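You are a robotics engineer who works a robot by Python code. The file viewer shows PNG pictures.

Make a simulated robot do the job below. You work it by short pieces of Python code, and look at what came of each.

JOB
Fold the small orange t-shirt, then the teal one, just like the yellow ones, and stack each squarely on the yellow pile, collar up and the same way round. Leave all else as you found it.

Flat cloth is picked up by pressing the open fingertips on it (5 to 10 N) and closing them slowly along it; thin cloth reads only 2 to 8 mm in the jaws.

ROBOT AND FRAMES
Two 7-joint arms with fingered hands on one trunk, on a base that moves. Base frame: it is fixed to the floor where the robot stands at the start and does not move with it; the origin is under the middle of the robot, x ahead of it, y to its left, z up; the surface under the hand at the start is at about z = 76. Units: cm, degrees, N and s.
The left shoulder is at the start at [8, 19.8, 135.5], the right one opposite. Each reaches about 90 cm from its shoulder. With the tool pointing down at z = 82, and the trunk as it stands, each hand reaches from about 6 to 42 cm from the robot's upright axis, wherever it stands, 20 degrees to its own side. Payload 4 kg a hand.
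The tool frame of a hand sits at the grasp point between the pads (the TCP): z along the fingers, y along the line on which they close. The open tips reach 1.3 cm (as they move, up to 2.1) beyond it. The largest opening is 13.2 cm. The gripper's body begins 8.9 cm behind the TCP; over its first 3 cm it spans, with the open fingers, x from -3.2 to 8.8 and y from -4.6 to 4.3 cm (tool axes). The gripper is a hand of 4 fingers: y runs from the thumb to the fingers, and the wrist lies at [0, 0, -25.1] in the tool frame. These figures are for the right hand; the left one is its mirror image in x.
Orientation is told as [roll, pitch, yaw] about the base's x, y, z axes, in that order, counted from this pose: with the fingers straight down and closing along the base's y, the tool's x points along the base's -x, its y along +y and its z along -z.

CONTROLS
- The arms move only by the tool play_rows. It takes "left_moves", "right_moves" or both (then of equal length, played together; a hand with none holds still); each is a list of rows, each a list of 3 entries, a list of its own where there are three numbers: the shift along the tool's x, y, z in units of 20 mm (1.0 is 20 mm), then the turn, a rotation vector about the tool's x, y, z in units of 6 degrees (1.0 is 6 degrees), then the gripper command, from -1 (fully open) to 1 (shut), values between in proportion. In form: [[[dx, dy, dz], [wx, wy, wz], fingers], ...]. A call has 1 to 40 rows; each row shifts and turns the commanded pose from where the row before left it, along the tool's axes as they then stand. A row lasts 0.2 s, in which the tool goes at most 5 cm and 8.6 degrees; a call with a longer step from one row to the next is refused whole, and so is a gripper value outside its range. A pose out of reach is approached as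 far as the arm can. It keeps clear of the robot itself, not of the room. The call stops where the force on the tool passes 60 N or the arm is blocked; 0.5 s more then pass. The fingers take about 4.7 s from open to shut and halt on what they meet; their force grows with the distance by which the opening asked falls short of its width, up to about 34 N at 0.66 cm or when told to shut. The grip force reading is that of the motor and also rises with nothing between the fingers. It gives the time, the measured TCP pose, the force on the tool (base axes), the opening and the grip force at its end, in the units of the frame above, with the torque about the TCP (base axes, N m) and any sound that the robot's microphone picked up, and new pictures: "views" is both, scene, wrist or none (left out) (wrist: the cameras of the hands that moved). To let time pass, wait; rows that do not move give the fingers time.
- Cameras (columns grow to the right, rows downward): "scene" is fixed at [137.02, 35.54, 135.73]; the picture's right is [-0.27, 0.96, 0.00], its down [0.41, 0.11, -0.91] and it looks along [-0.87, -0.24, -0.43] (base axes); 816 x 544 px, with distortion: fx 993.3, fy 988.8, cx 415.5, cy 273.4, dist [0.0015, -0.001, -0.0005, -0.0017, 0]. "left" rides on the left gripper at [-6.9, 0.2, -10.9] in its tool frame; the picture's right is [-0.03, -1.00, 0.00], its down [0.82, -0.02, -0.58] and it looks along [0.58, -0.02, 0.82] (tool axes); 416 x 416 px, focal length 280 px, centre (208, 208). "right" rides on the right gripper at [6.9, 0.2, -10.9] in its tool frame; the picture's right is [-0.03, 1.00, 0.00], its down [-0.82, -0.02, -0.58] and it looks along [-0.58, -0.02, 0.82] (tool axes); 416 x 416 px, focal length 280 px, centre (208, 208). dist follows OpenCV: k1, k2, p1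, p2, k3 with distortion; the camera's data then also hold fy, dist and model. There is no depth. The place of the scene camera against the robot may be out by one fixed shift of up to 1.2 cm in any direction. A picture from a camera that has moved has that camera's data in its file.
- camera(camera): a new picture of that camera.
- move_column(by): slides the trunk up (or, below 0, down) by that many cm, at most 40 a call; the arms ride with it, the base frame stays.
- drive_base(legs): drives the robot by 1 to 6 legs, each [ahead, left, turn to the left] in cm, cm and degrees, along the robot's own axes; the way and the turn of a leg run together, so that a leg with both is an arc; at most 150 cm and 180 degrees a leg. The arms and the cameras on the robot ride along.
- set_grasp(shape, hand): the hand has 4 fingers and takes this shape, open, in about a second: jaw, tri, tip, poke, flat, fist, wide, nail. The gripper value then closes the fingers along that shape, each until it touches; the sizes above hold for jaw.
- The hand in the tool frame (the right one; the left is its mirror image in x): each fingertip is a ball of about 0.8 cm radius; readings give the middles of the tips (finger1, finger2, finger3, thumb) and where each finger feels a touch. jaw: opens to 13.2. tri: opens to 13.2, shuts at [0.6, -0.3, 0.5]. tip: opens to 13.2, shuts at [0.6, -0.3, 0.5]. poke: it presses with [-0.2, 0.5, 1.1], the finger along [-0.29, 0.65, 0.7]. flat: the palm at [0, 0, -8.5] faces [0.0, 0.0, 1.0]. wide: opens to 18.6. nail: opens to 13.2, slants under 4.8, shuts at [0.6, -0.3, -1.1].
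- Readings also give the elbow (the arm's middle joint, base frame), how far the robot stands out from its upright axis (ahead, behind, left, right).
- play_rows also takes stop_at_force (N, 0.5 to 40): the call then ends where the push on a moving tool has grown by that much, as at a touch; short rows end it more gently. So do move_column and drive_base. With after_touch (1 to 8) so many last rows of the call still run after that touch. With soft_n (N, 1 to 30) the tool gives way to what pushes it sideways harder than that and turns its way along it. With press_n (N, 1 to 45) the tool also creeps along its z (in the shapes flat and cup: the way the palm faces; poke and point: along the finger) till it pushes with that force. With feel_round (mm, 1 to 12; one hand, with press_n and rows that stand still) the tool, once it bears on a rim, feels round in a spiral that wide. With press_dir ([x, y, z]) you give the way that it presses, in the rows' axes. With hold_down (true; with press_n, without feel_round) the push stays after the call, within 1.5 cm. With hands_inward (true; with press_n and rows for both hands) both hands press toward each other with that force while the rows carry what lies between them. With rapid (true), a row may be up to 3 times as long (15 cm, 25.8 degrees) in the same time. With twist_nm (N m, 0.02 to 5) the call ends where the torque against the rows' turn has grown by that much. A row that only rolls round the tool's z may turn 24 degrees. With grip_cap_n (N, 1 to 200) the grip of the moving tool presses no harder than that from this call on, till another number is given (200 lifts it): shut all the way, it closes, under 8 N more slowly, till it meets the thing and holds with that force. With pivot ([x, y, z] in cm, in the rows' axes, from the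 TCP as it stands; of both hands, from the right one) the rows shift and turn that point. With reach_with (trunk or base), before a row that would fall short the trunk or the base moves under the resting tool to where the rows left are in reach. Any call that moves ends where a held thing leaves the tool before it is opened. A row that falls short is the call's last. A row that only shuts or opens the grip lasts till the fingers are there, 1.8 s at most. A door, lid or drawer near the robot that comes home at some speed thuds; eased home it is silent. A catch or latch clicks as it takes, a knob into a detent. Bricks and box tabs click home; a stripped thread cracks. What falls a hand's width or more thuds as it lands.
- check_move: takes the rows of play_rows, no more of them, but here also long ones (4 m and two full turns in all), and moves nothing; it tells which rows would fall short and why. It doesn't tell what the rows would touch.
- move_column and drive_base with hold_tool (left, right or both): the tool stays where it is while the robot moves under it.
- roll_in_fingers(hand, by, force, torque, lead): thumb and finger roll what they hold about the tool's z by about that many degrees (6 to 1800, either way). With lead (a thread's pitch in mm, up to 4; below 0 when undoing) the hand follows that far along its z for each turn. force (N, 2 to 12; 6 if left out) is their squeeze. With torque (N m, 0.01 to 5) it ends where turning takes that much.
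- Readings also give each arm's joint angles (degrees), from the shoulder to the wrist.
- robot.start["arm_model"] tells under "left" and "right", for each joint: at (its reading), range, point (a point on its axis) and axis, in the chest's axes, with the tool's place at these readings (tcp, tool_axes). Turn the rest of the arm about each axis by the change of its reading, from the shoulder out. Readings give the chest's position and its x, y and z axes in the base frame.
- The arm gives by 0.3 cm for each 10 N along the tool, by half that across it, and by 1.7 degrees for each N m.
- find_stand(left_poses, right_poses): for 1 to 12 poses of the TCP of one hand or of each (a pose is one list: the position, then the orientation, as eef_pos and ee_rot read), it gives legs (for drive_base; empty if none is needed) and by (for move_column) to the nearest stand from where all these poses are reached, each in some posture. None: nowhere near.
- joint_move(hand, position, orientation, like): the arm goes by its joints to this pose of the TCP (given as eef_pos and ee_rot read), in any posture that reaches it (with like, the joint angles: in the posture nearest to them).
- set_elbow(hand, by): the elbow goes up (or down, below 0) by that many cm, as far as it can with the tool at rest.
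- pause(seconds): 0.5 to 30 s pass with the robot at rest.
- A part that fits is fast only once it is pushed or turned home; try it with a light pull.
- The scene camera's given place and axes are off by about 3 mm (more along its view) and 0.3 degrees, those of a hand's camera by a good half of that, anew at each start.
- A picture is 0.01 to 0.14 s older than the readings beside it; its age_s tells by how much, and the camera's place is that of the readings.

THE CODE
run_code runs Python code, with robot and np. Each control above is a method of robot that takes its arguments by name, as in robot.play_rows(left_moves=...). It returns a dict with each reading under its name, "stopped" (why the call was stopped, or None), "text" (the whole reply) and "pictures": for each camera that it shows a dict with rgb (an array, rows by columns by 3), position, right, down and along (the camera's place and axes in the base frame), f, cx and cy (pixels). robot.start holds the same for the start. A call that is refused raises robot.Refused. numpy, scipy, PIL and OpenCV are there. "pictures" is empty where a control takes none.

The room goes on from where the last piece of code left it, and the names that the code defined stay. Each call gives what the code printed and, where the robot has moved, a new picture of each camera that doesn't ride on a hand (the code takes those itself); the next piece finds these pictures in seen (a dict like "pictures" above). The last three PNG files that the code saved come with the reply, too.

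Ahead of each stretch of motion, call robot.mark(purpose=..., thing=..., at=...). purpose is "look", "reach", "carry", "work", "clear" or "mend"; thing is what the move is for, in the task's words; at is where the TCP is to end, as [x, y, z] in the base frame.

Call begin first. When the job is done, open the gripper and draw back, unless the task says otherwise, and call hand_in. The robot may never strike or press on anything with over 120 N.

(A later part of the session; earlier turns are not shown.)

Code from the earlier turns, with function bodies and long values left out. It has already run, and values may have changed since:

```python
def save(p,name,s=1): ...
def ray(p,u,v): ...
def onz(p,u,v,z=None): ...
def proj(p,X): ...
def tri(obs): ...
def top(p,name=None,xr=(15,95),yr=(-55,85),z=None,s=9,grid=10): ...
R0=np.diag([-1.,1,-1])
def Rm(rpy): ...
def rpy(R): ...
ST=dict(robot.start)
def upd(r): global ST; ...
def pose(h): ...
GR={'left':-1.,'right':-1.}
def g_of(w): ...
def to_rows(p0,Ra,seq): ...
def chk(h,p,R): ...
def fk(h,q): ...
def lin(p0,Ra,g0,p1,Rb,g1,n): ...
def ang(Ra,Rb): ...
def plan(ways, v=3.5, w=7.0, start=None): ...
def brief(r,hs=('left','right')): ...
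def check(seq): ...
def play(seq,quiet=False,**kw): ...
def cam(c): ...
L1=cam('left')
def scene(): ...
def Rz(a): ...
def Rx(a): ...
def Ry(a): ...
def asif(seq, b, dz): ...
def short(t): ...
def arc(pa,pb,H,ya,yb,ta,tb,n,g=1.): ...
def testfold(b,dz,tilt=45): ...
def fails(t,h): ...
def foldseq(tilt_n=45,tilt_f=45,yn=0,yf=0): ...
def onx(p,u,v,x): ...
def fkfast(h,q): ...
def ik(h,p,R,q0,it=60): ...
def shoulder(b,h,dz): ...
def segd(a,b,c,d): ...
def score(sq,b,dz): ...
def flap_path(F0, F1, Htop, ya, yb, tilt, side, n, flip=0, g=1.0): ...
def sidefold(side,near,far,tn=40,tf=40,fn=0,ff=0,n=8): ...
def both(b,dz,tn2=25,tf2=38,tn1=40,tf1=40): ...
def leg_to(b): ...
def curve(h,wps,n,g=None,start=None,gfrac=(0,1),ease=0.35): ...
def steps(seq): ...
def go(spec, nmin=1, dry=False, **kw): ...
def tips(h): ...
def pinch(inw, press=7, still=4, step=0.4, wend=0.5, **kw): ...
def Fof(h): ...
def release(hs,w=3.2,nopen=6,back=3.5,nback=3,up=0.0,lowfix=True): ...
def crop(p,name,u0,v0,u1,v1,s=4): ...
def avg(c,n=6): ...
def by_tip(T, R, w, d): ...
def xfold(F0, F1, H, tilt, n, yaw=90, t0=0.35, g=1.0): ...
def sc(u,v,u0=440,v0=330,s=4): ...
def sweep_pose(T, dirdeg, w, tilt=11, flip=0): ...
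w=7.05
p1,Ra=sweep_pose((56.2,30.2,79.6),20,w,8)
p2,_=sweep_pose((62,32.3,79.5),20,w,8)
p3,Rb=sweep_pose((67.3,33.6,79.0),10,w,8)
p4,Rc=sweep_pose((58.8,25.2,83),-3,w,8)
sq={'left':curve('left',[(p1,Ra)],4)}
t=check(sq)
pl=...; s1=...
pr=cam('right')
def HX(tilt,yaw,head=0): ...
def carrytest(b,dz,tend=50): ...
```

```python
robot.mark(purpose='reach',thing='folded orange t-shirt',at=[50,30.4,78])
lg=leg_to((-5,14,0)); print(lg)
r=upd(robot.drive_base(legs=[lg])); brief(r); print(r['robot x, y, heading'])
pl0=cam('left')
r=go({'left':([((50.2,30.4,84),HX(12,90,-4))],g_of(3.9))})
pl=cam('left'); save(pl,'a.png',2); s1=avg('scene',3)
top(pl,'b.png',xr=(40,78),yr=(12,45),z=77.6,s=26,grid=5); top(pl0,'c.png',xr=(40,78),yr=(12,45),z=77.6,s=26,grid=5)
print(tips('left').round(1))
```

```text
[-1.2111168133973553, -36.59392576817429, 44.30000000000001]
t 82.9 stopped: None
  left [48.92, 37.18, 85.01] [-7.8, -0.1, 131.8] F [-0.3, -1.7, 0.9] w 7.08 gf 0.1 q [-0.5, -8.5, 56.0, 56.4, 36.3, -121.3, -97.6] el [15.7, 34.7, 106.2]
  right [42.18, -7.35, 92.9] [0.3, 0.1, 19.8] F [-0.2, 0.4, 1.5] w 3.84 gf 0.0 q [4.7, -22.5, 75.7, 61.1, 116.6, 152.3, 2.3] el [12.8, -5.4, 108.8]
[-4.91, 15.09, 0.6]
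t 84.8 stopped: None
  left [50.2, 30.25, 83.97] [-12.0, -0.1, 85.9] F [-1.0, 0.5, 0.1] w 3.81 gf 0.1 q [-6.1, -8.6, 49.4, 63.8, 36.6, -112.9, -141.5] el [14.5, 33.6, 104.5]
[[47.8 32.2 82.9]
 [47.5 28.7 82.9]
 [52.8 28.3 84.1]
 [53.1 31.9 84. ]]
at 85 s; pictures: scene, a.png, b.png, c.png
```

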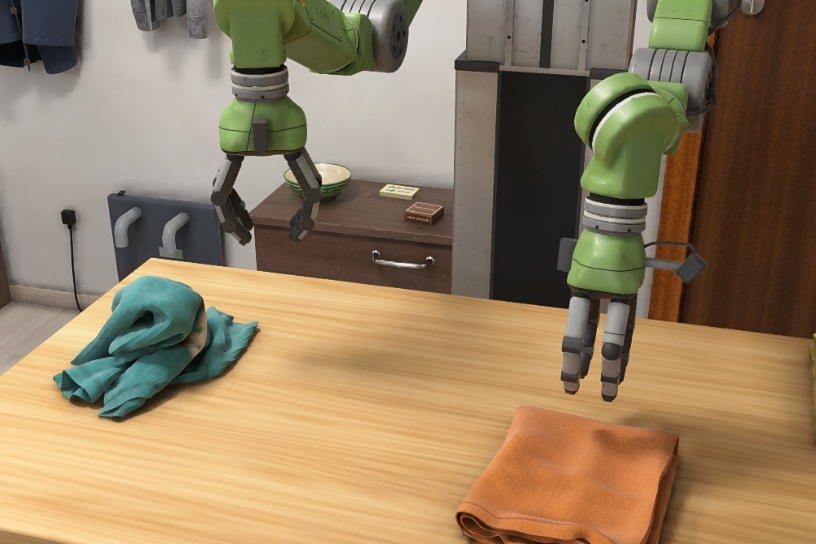

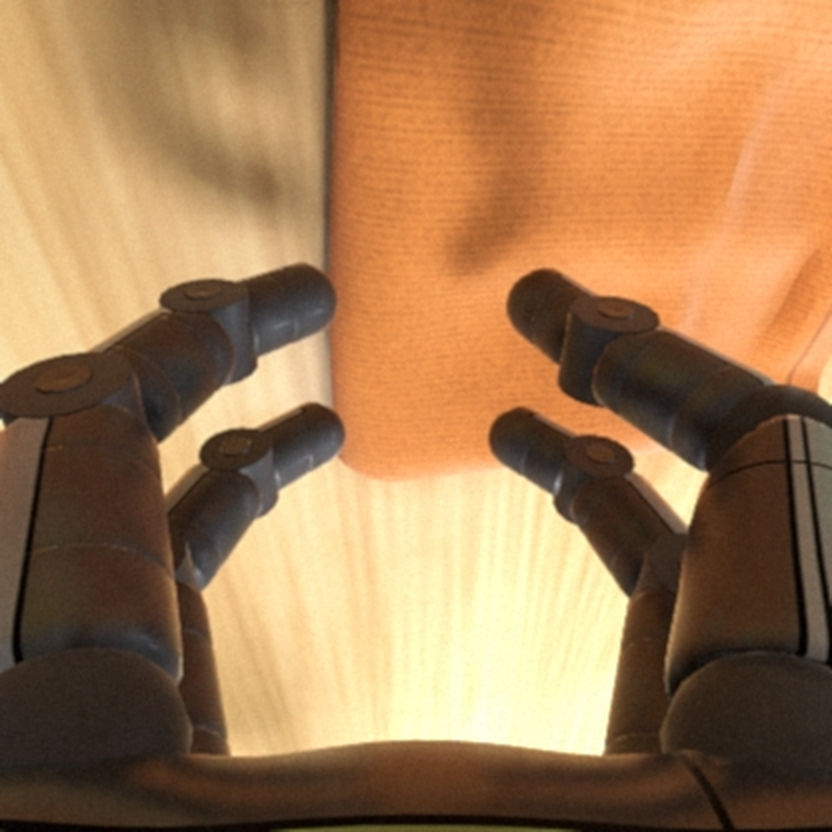

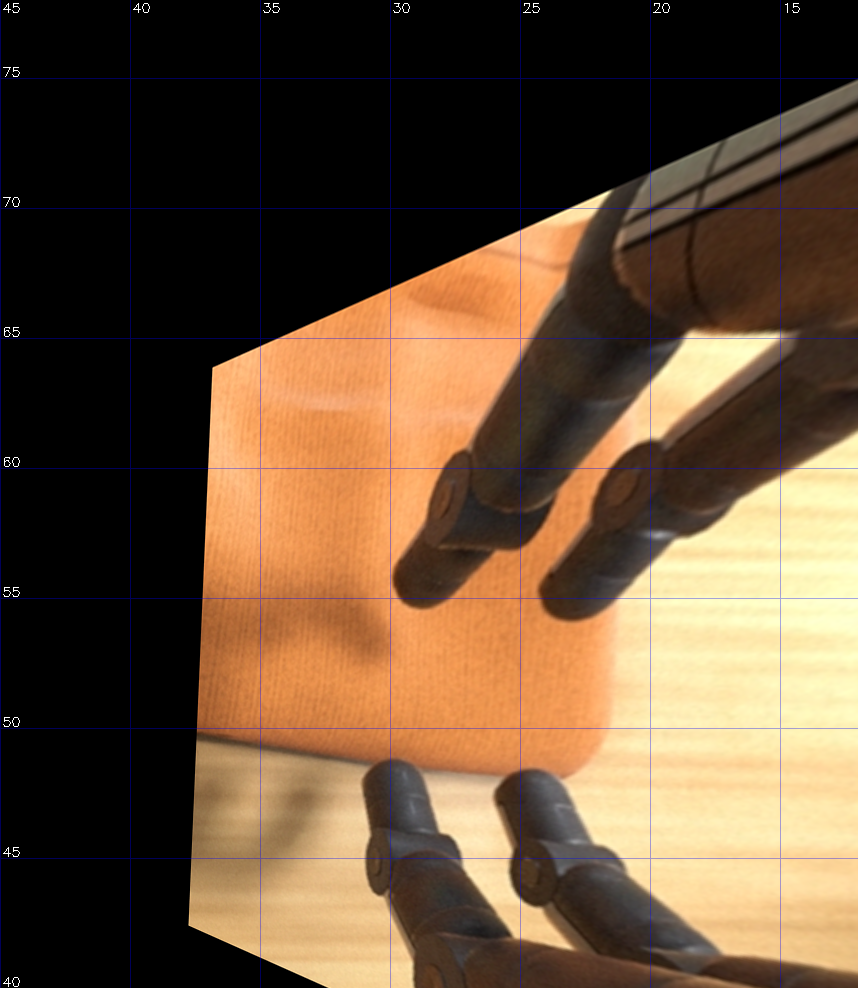

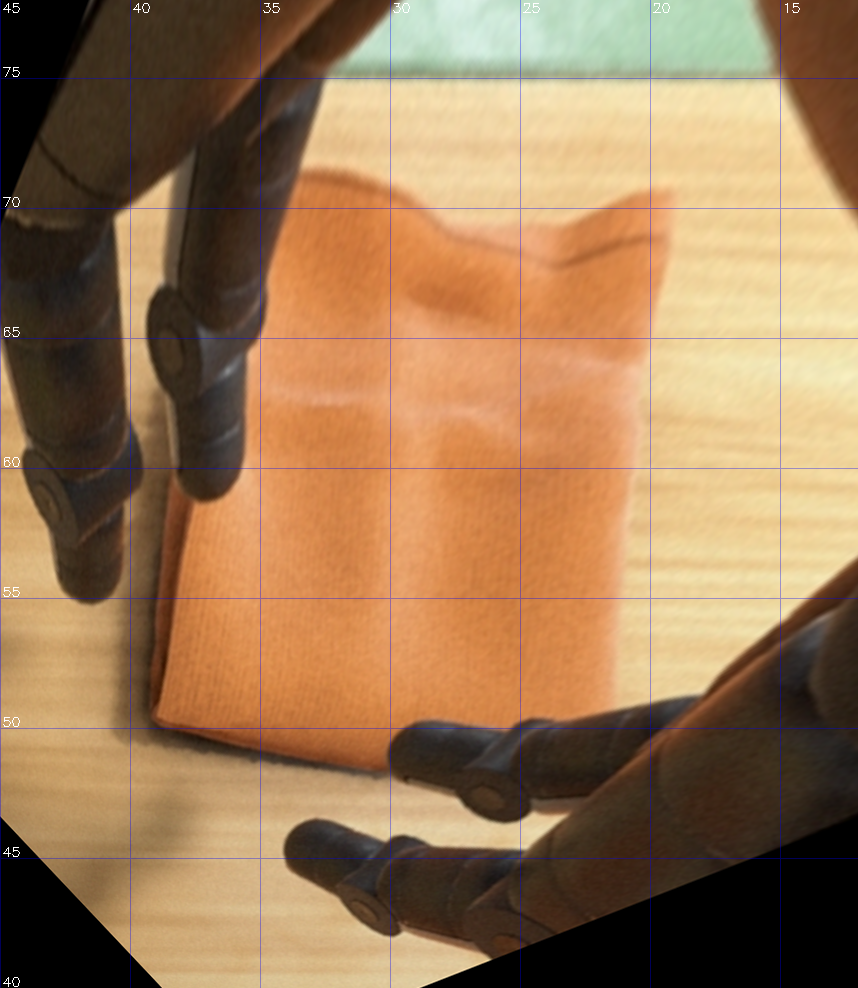

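```python
def scoop(h,T,head,yaw,w0,dz=1.25,press=6,tmax=32,still=4):
    d=Rz(head)@np.array([1.,0,0]); p0,Ra=pose(h); s=[(p0,Ra,GR[h])]*still
    t0=np.degrees(np.arcsin(dz/(w0+1.6))); base=by_tip(T,HX(t0,yaw,head),w0,d); off=p0-base
    n=int(w0/0.36)
    for i in range(1,n+1):
        w=w0*(1-i/n); we=max(w,0.6); tl=min(tmax,np.degrees(np.arcsin(min(1,dz/(we+1.6)))))
        R=HX(tl,yaw,head); s.append((by_tip(T,R,we,d)+off,R,g_of(w)))
    s+=[(s[-1][0],s[-1][1],1.0)]*2
    return s
T=np.array([47.65,30.35,77.15]); w0=3.81; head=-6
Rg=HX(np.degrees(np.arcsin(1.25/(w0+1.6))),90,head)
pg=by_tip(T,Rg,w0,Rz(head)@np.array([1.,0,0]))
r=go({'left':([(pg+[-0.2,0,2.5],Rg),(pg,None)],None)},nmin=7)
sq={'left':scoop('left',T,head,90,w0)}
t=check(sq); print(steps(sq),short(t))
if 'every row' in t:
    r=play(sq,press_n=6)
    print(tips('left').round(2), r['left_fingertips'])
    pl=cam('left'); save(pl,'a.png',2); s1=avg('scene',3); crop(s1,'b.png',440,330,720,544,4)
```

```text
t 86.7 stopped: None
  left [50.18, 30.06, 78.37] [-13.6, 0.1, 84.3] F [-1.5, -0.7, 1.4] w 3.87 gf 0.0 q [-6.0, -7.4, 41.5, 62.5, 30.9, -99.8, -149.4] el [13.6, 33.7, 103.0]
{'left': (np.float64(0.26), np.float64(4.84), 16)} every row is in reach
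t 90.8 stopped: None
  left [48.89, 30.19, 77.38] [-32.3, 0.0, 83.9] F [0.2, -1.3, 8.2] w 1.23 gf 34.2 q [-5.9, -21.7, 36.4, 78.5, 20.2, -71.6, -160.9] el [4.9, 34.6, 100.6]
[[48.68 31.95 76.88]
 [48.35 28.41 76.86]
 [49.85 28.33 77.71]
 [50.05 31.91 77.6 ]] [[-1.73, 0.6, 0.21], [1.83, 0.57, 0.25], [1.75, -1.15, 0.34], [-1.83, -0.94, 0.33]]
at 91 s; pictures: scene, a.png, b.png
```

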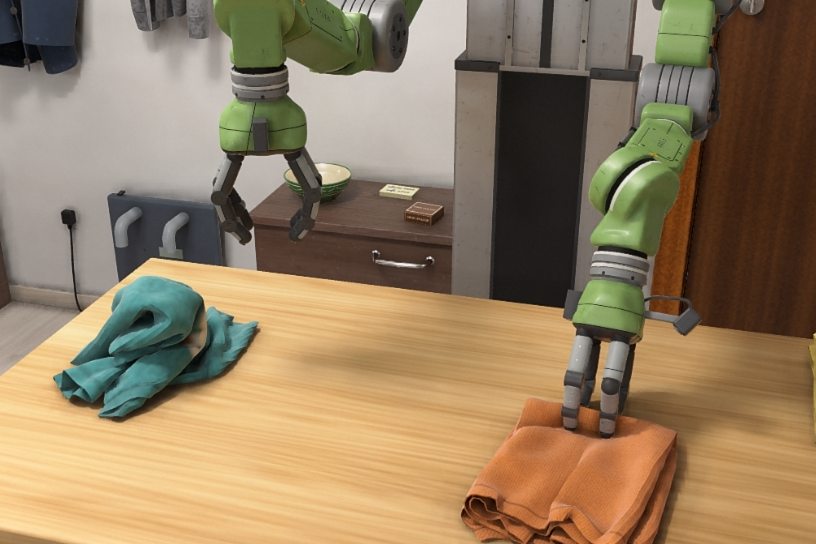

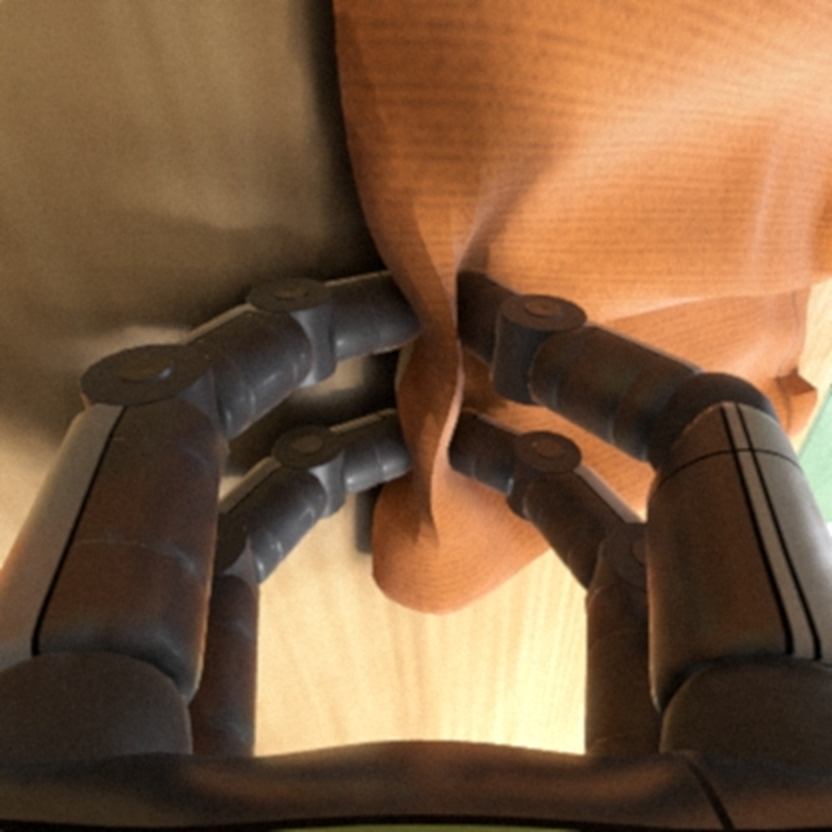

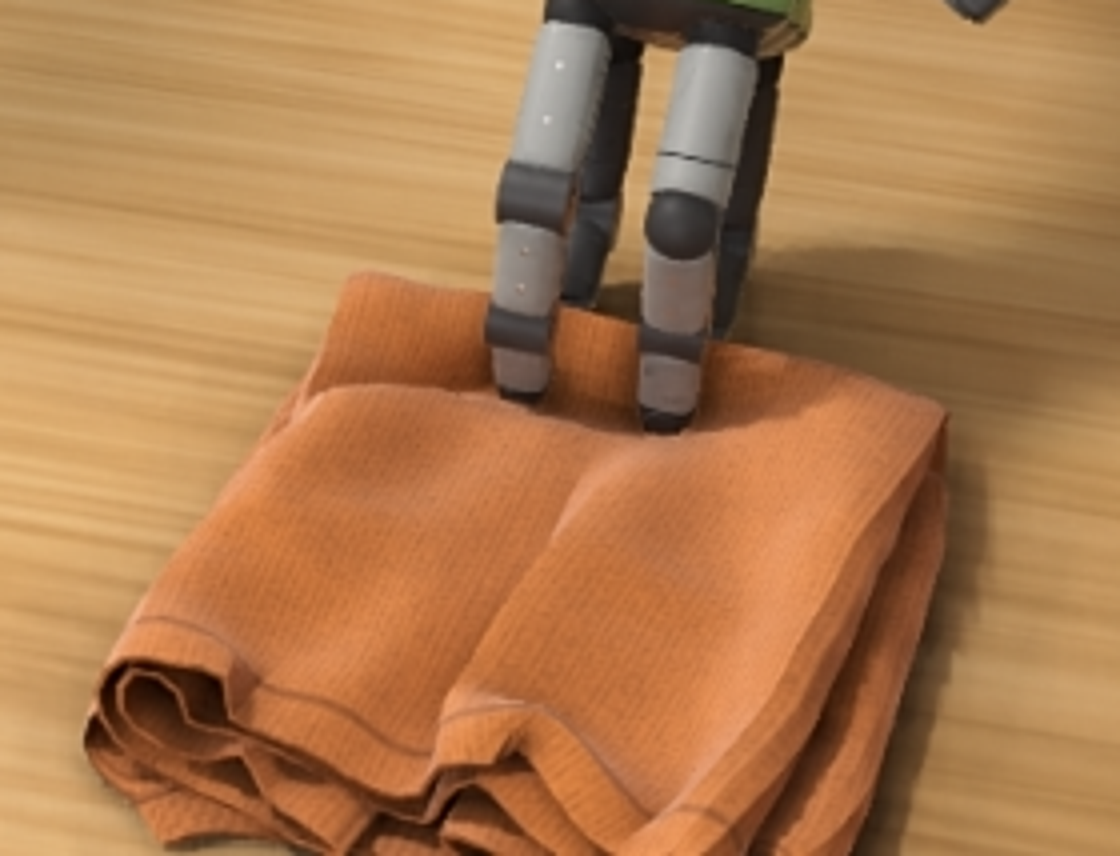

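```python
robot.mark(purpose='carry',thing='folded orange t-shirt',at=[28.5,62.7,83])
r=go({'left':([((49.3,30.2,84),HX(36,90,-6)),((52,30,92),HX(20,92,-6)),((55,30.5,100),HX(0,105,-6))],None)},nmin=12)
pl=cam('left'); save(pl,'a.png',2); s1=avg('scene',3); crop(s1,'b.png',470,150,760,500,3)
```

```text
t 93.9 stopped: None
  left [55.1, 30.51, 99.53] [0.4, -0.1, 99.0] F [-0.3, -1.5, -1.9] w 1.23 gf 34.3 q [-5.1, 17.0, 66.4, 27.9, 58.3, -145.6, -108.1] el [25.3, 32.9, 117.1]
at 95 s; pictures: scene, a.png, b.png
```

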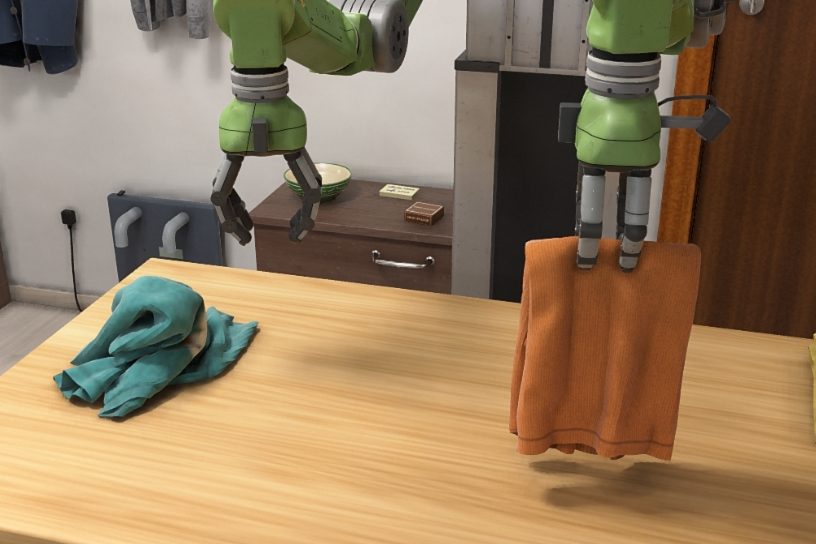

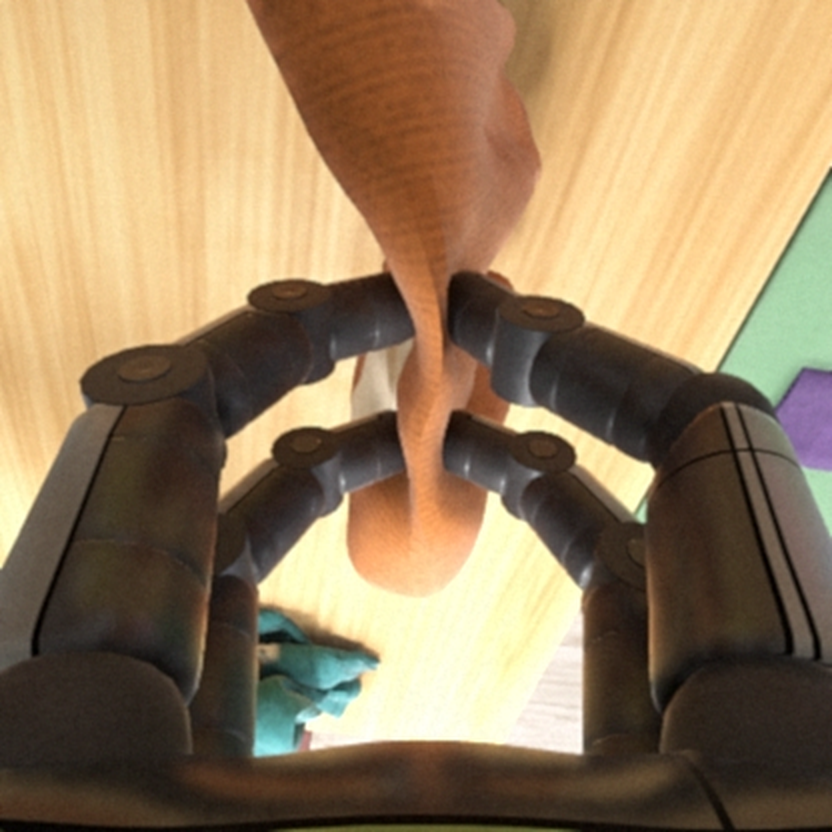

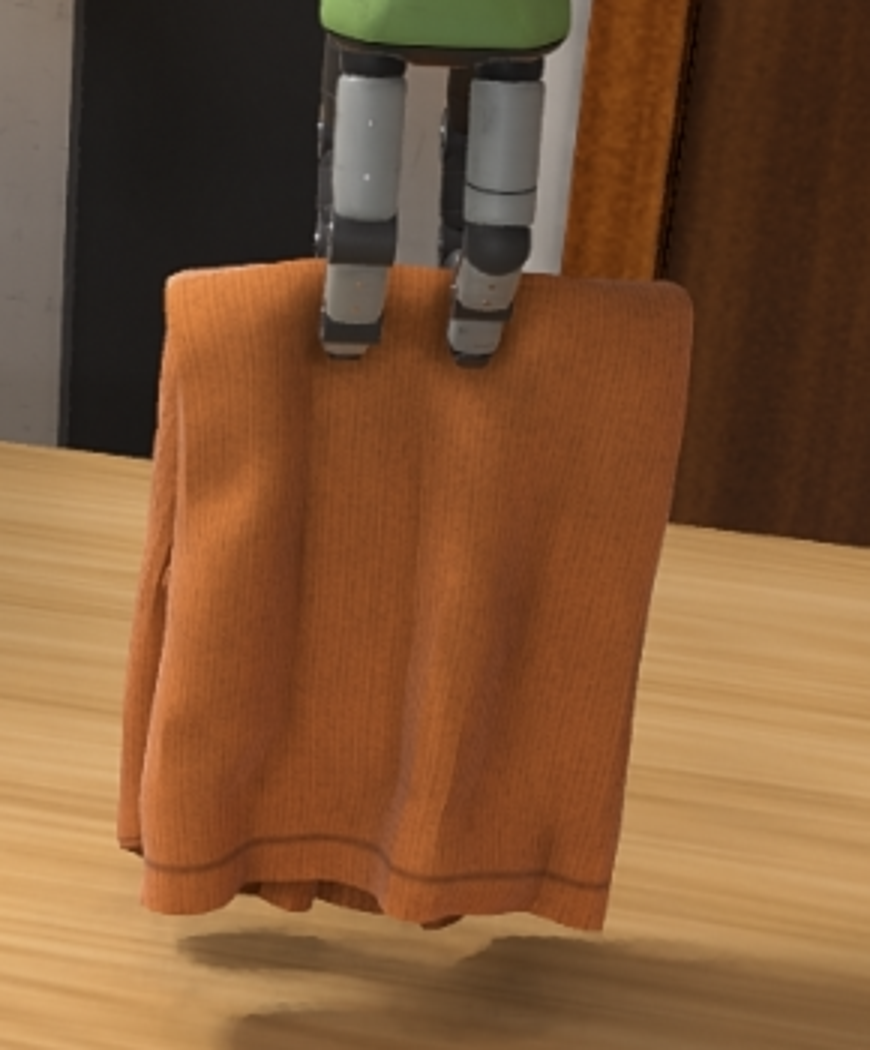

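```python
def onx(p,u,v,x):
    o,d=ray(p,u,v); return o+d*(x-o[0])/d[0]
print('hem',onx(s1,518,453,57),onx(s1,671,460,56),'apex',onx(s1,527,241,55.5),onx(s1,699,246,54))
for n,(u,v) in dict(nl=(131,251),nr=(250,251),sl=(113,116),sr=(256,109),cl=(144,93),cr=(226,93)).items(): print(n,onz(L1,u,v,79.5).round(1))
r=go({'left':([((53.5,42,101),HX(0,170)),((50.5,62.9,101),HX(0,273))],None)},wmax=7.5)
if r:
    pl=cam('left'); save(pl,'a.png',2.5)
```

```text
hem [57.         23.65389051 78.14642349] [56.         38.15837407 79.41577671] apex [ 55.5         23.21505779 100.25845247] [ 54.          38.16655505 100.88497512]
nl [25.8 70.4 79.5]
nr [26.2 53.4 79.5]
sl [44.1 71.8 79.5]
sr [45.4 53.9 79.5]
cl [46.9 67.8 79.5]
cr [47.2 57.7 79.5]
t 101.9 stopped: None
  left [50.54, 62.92, 101.11] [-0.2, 0.1, -87.1] F [-0.8, -2.2, -1.4] w 1.2 gf 33.8 q [30.4, 28.6, 68.0, 8.7, 49.0, -133.1, 21.1] el [24.2, 47.2, 121.9]
at 103 s; pictures: scene, a.png
```

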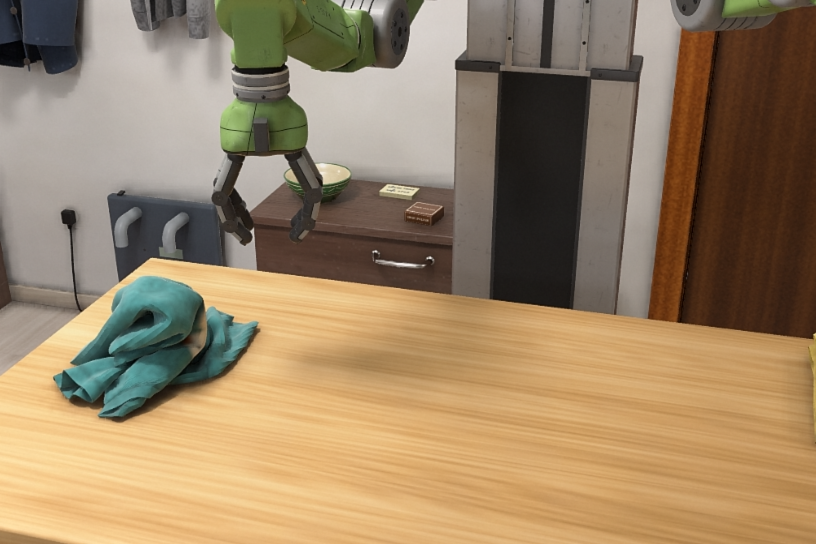

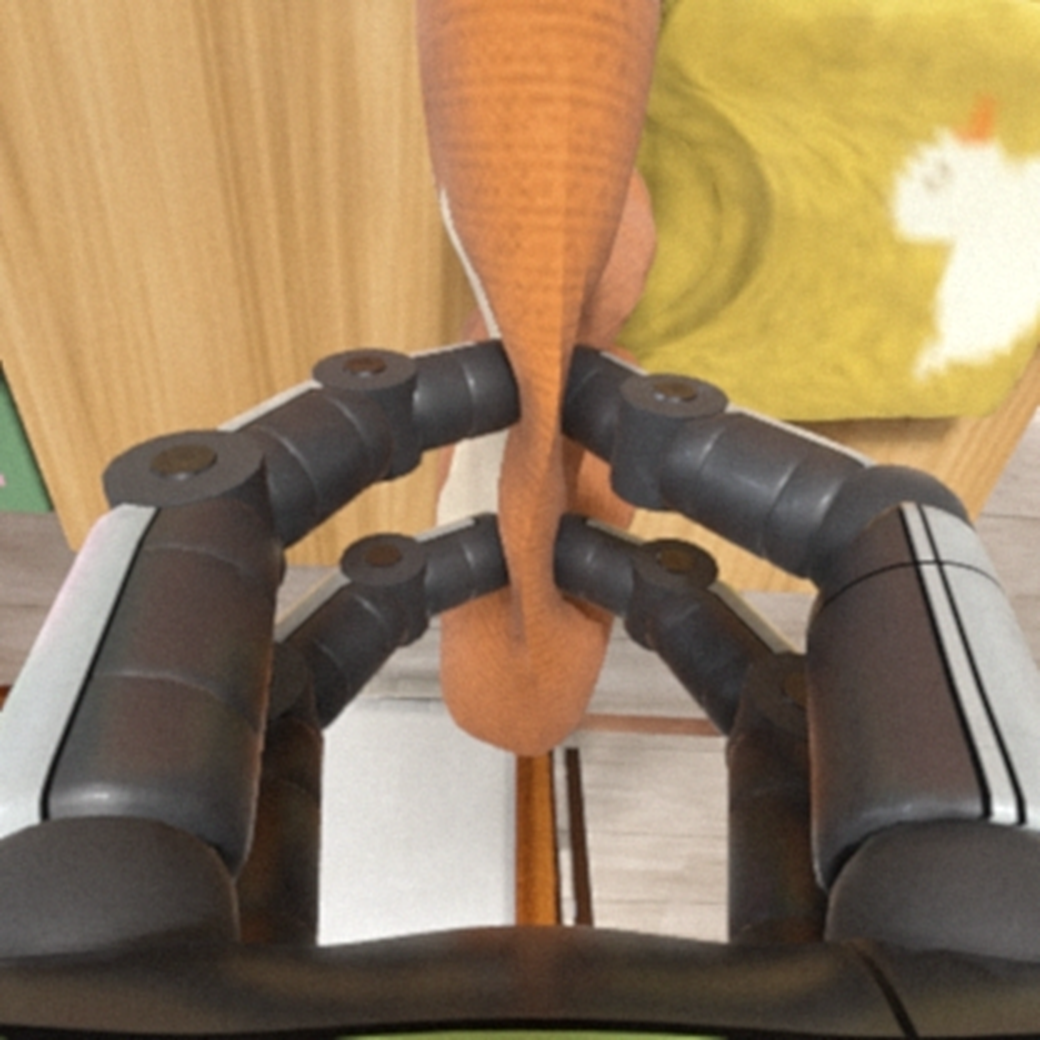

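```python
print(ST['left_eef_pos'],ST['left_ee_rot'],GR,ST['t'])
def layF(x,z,tilt,yaw=270,head=3,y0=62.0):
    R=HX(tilt,yaw,head); F=np.array([x,y0+np.tan(np.radians(head))*(x-27.9),z]); return F-0.5*R[:,2],R
wp=[layF(52.3,98.6,10),layF(51,97.2,18),layF(47,97.1,22),layF(42,96.7,30),layF(36.5,94.4,42),layF(32,90.4,48)]
robot.mark(purpose='carry',thing='folded orange t-shirt',at=[27.5,62,82.7])
r=go({'left':(wp,None)},nmin=18)
if r:
    pl=cam('left'); save(pl,'a.png',2.5)
```

```text
[50.54, 62.92, 101.11] [-0.2, 0.1, -87.1] {'left': np.float64(1.0), 'right': np.float64(0.3939393939393939)} 101.9
t 107.5 stopped: None
  left [31.67, 62.18, 90.66] [48.0, -0.1, -87.2] F [-1.0, -0.3, 1.2] w 1.17 gf 33.6 q [69.9, -50.4, 75.7, 72.8, 73.0, -94.9, -39.9] el [2.5, 32.4, 106.8]
at 108 s; pictures: scene, a.png
```

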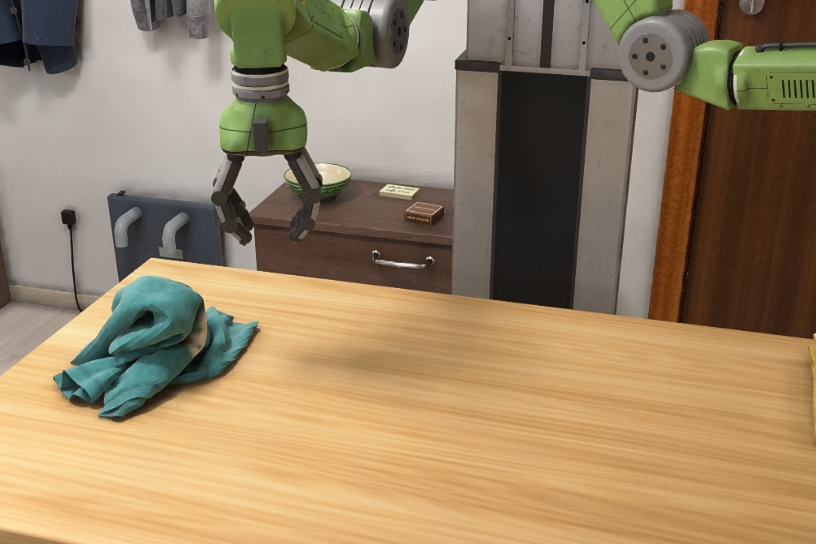

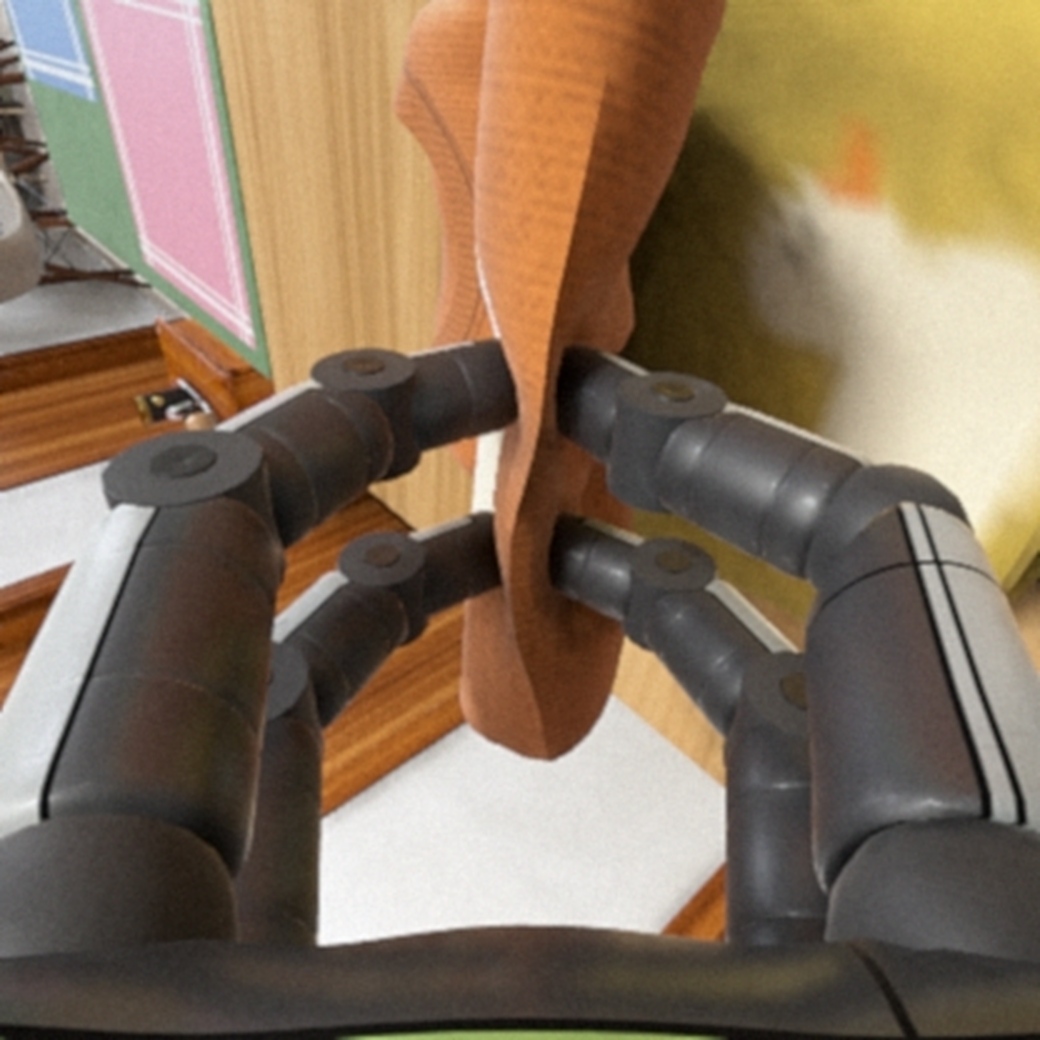

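```python
print('collar tip',onz(pl,159,40,81.5).round(1),onz(pl,159,40,82.5).round(1),'beak',onz(pl,343,66,79.7).round(1))
r=go({'left':([layF(29.4,86.2,50),layF(27.8,82.4,50)],None)},nmin=8)
if r:
    pl=cam('left'); save(pl,'a.png',2.5); print(tips('left').round(1))
```

```text
collar tip [48.8 58.5 81.5] [47.3 58.3 82.5] beak [32.1 57.8 79.7]
t 109.7 stopped: None
  left [27.37, 62.05, 82.7] [50.1, -0.1, -86.8] F [-0.8, -0.3, 2.6] w 1.17 gf 33.6 q [79.6, -46.4, 64.8, 67.4, 77.6, -92.2, -57.3] el [2.8, 31.3, 104.7]
[[28.1 60.3 83. ]
 [28.  63.9 83.1]
 [26.9 63.9 81.8]
 [27.2 60.2 81.8]]
at 110 s; pictures: scene, a.png
```

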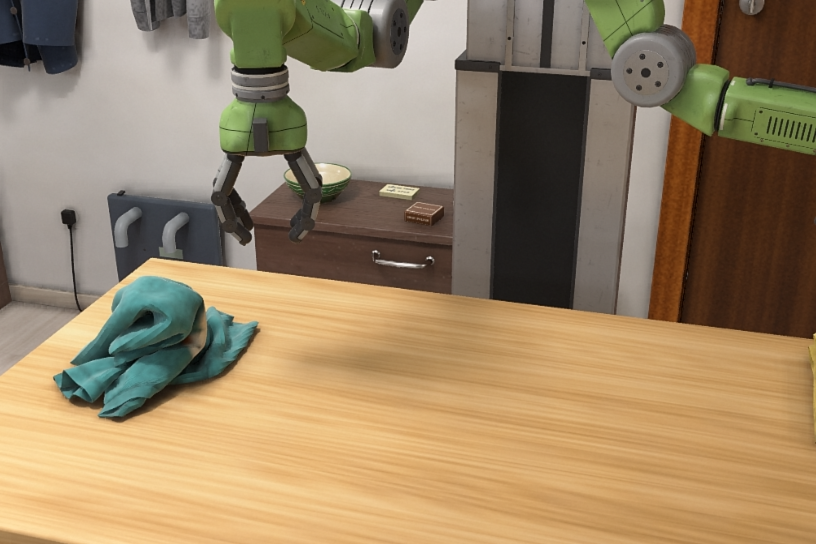

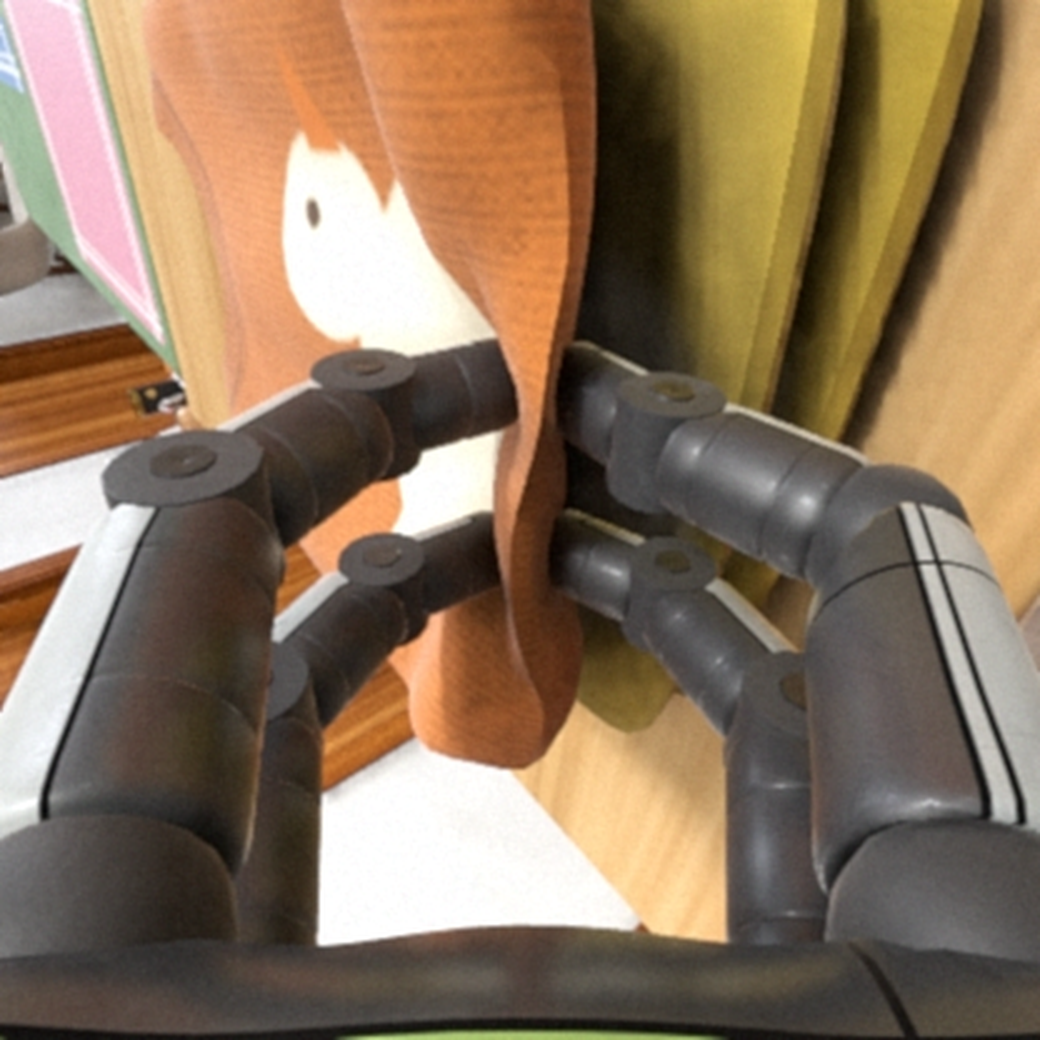

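```python
robot.mark(purpose='clear',thing='folded orange t-shirt',at=[36,60,100])
p,R=pose('left'); yv=R[:,1]*np.sign(R[2,1]); s=[]
for i in range(1,9):
    wi=4.2*i/8; s.append((p+yv*wi/2*0.9,R,g_of(wi)))
s.append(s[-1])
s+=lin(*s[-1],s[-1][0]+[-4.2,0,-0.3],R,s[-1][2],5)
s+=curve('left',[((23.5,62,90),HX(42,275,3)),((30,61,97),HX(25,310,0)),((37,60,101),(0,-18,0))],20,g=g_of(11),start=s[-1],ease=0.2)
sq={'left':s}; t=check(sq); print(steps(sq),short(t))
if 'every row' in t:
    r=play(sq)
    L2=avg('left',3); save(L2,'a.png',2.5); top(L2,'b.png',xr=(18,55),yr=(45,80),z=81.5,s=26,grid=5)
```

```text
{'left': (np.float64(2.67), np.float64(5.46), 34)} every row is in reach
t 117.5 stopped: None
  left [37.06, 59.95, 101.05] [0.1, -17.7, 0.0] F [-2.0, -0.2, -1.0] w 10.89 gf 0.0 q [43.8, -27.4, 88.0, 63.2, 69.0, -142.6, 107.7] el [9.6, 40.8, 111.1]
at 117 s; pictures: scene, a.png, b.png
```

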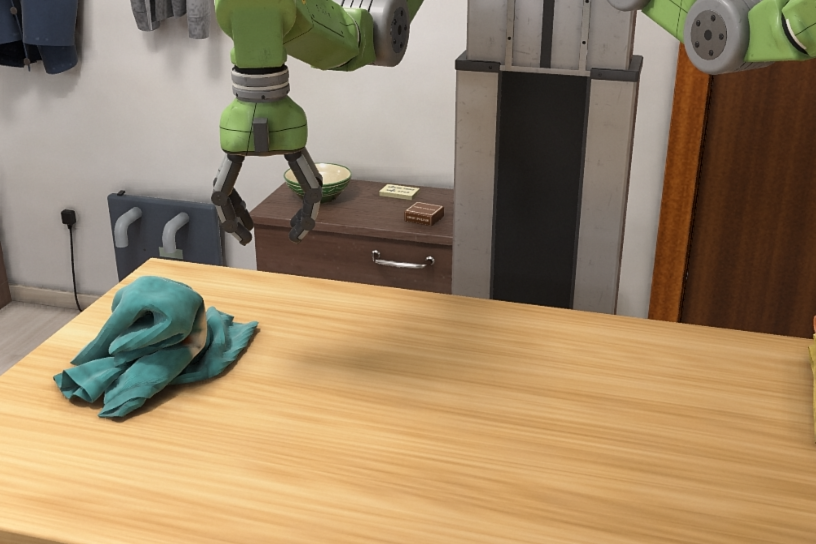

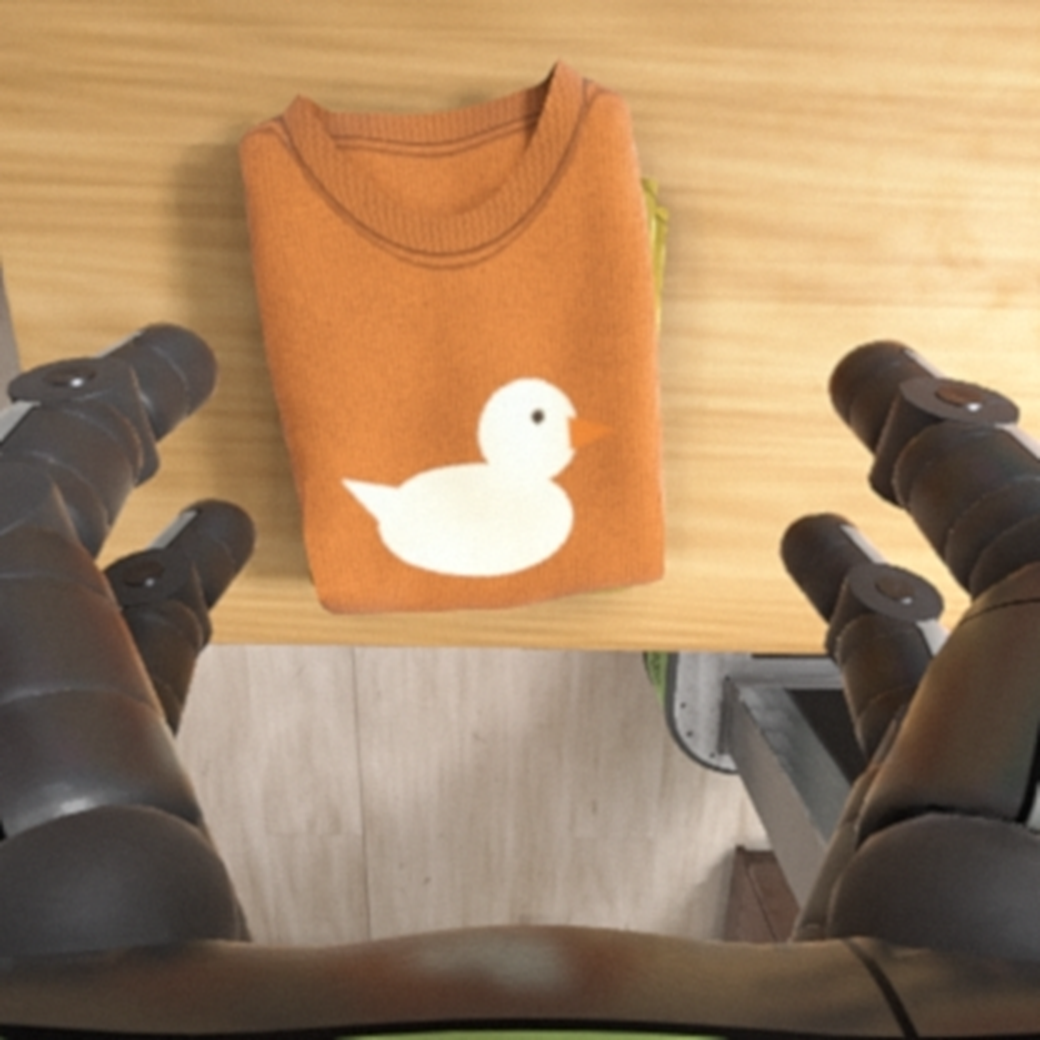

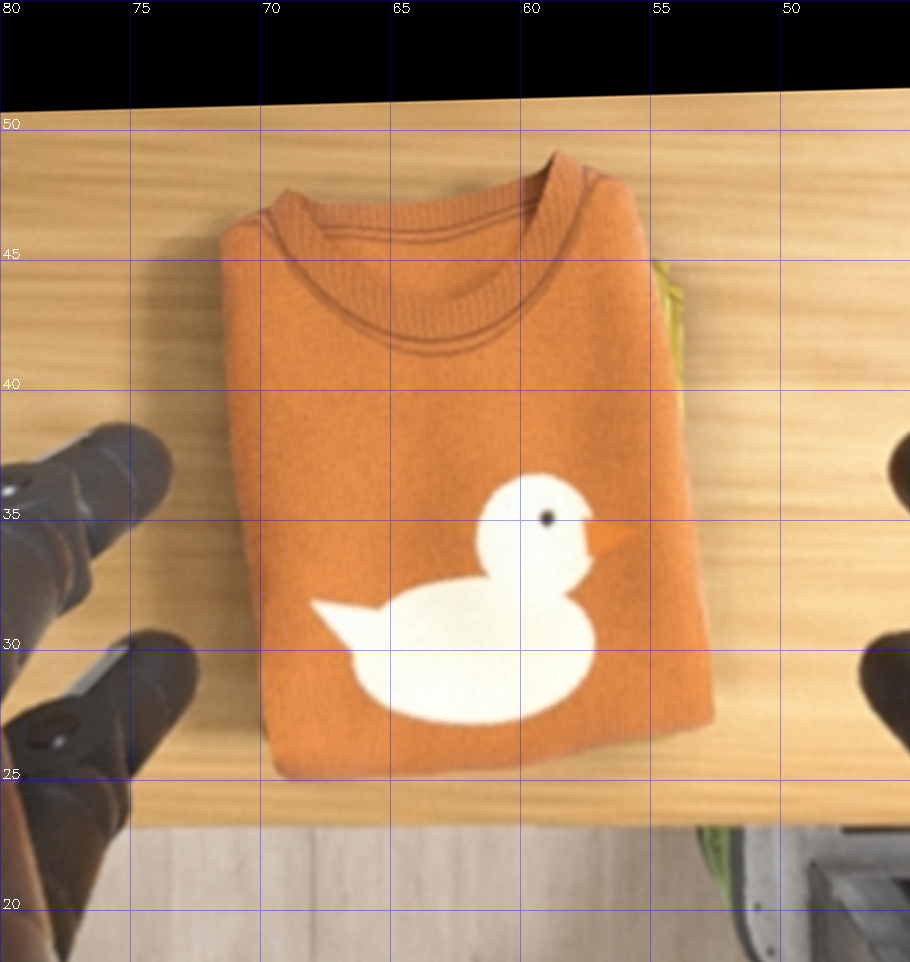

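```python
print('eye',tri([(pl,125,85),(L2,215,166.5)]),'beak',tri([(pl,110,20),(L2,245,172)]))
s1=avg('scene',6)
print('corner',tri([(s1,814.5,318),(L2,265,231)]))
crop(s1,'a.png',40,260,280,430,5)
pr=avg('right',4); save(pr,'b.png',2)
```

```text
eye (array([35.17070958, 59.05422083, 82.47459241]), [0.09759072016887728, 0.09759072016886922]) beak (array([34.74824673, 55.86719052, 83.08679361]), [0.18760447912299344, 0.1876044791229971])
corner (array([27.60792631, 52.74563222, 82.40479505]), [0.01837585744447879, 0.01837585744447111])
at 117 s; pictures: a.png, b.png
```

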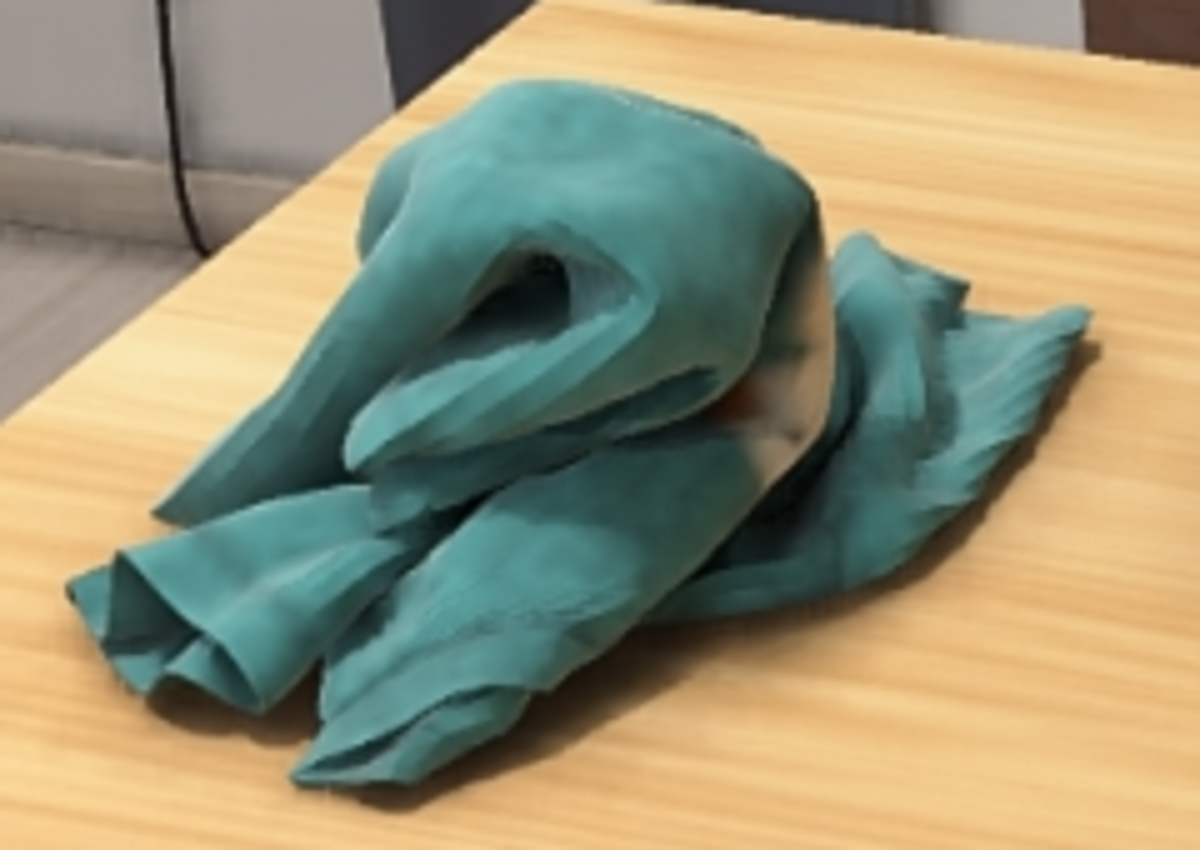

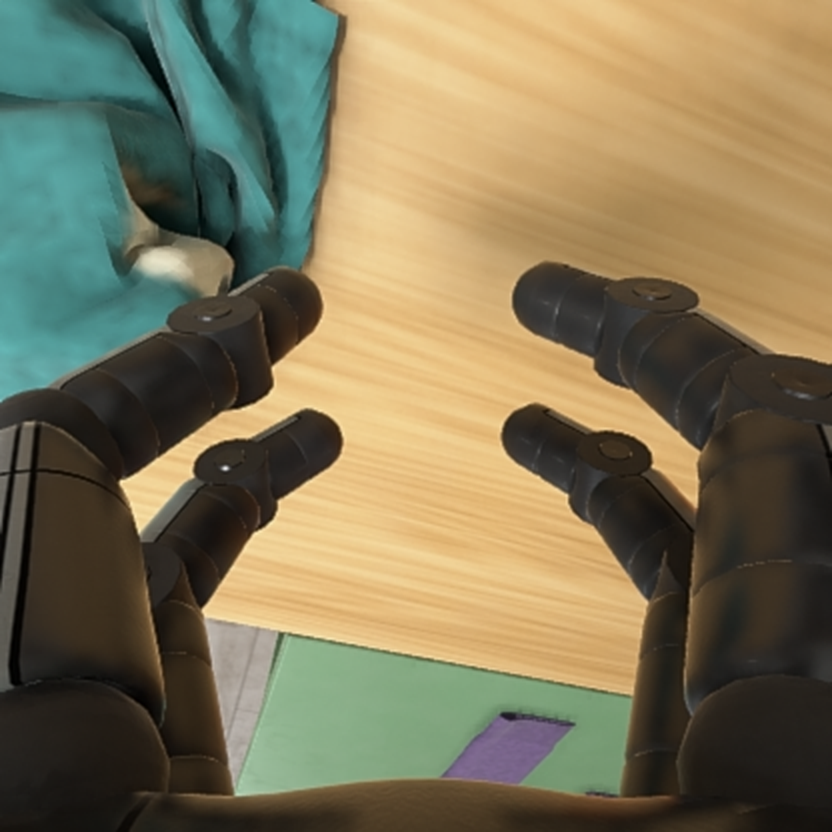

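```python
robot.mark(purpose='reach',thing='teal t-shirt',at=[38,-23,99])
r=go({'right':([((36,-6,100),(0,8,0))],-1.0),'left':([((42,45,99),(0,0,-70))],g_of(6))})
lg=leg_to((-3,-2,0)); print(lg)
r=upd(robot.drive_base(legs=[lg])); brief(r); print(r['robot x, y, heading'])
R1=avg('right',4); save(R1,'a.png',2.5); s1=avg('scene',4)
top(R1,'b.png',xr=(28,68),yr=(-40,-5),z=78,s=26,grid=5)
```

```text
rows 17 right hand would fall short: row 10, 11, 12, 13, 14, 15, 16, 17 (row 10: joint 3, 6 at its end (1 is at the shoulder); short by 0.9 cm and 2.0 degrees; the last pose is in reach with the trunk moved by 10.0 cm; with reach_with the robot looks for a place from which the rows are in reach)
left fingertips at the last pose, as now bent (base frame): [[48.6, 45.4, 98.4], [47.3, 48.8, 98.4], [35.6, 44.5, 98.4], [36.7, 41.0, 98.3]]
right fingertips at the last pose, as now bent (base frame): [[34.1, -3.2, 99.6], [37.7, -3.2, 99.1], [37.7, -8.8, 99.2], [34.0, -8.8, 99.7]]
[1.8207089541504338, -17.059844924518927, -0.5999999999999943]
t 119.5 stopped: None
  left [39.52, 41.75, 101.07] [0.2, -17.8, -0.9] F [-1.6, -0.3, -0.3] w 10.89 gf 0.0 q [43.8, -27.4, 87.8, 63.3, 68.9, -142.4, 107.5] el [11.8, 23.1, 111.1]
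  right [43.7, -25.72, 92.83] [0.4, 0.1, 19.0] F [0.6, 0.9, 1.0] w 3.84 gf 0.1 q [4.7, -24.4, 80.7, 56.6, 119.6, 148.7, 5.3] el [14.2, -23.2, 109.6]
[-2.53, -2.48, -0.2]
at 120 s; pictures: scene, a.png, b.png
```

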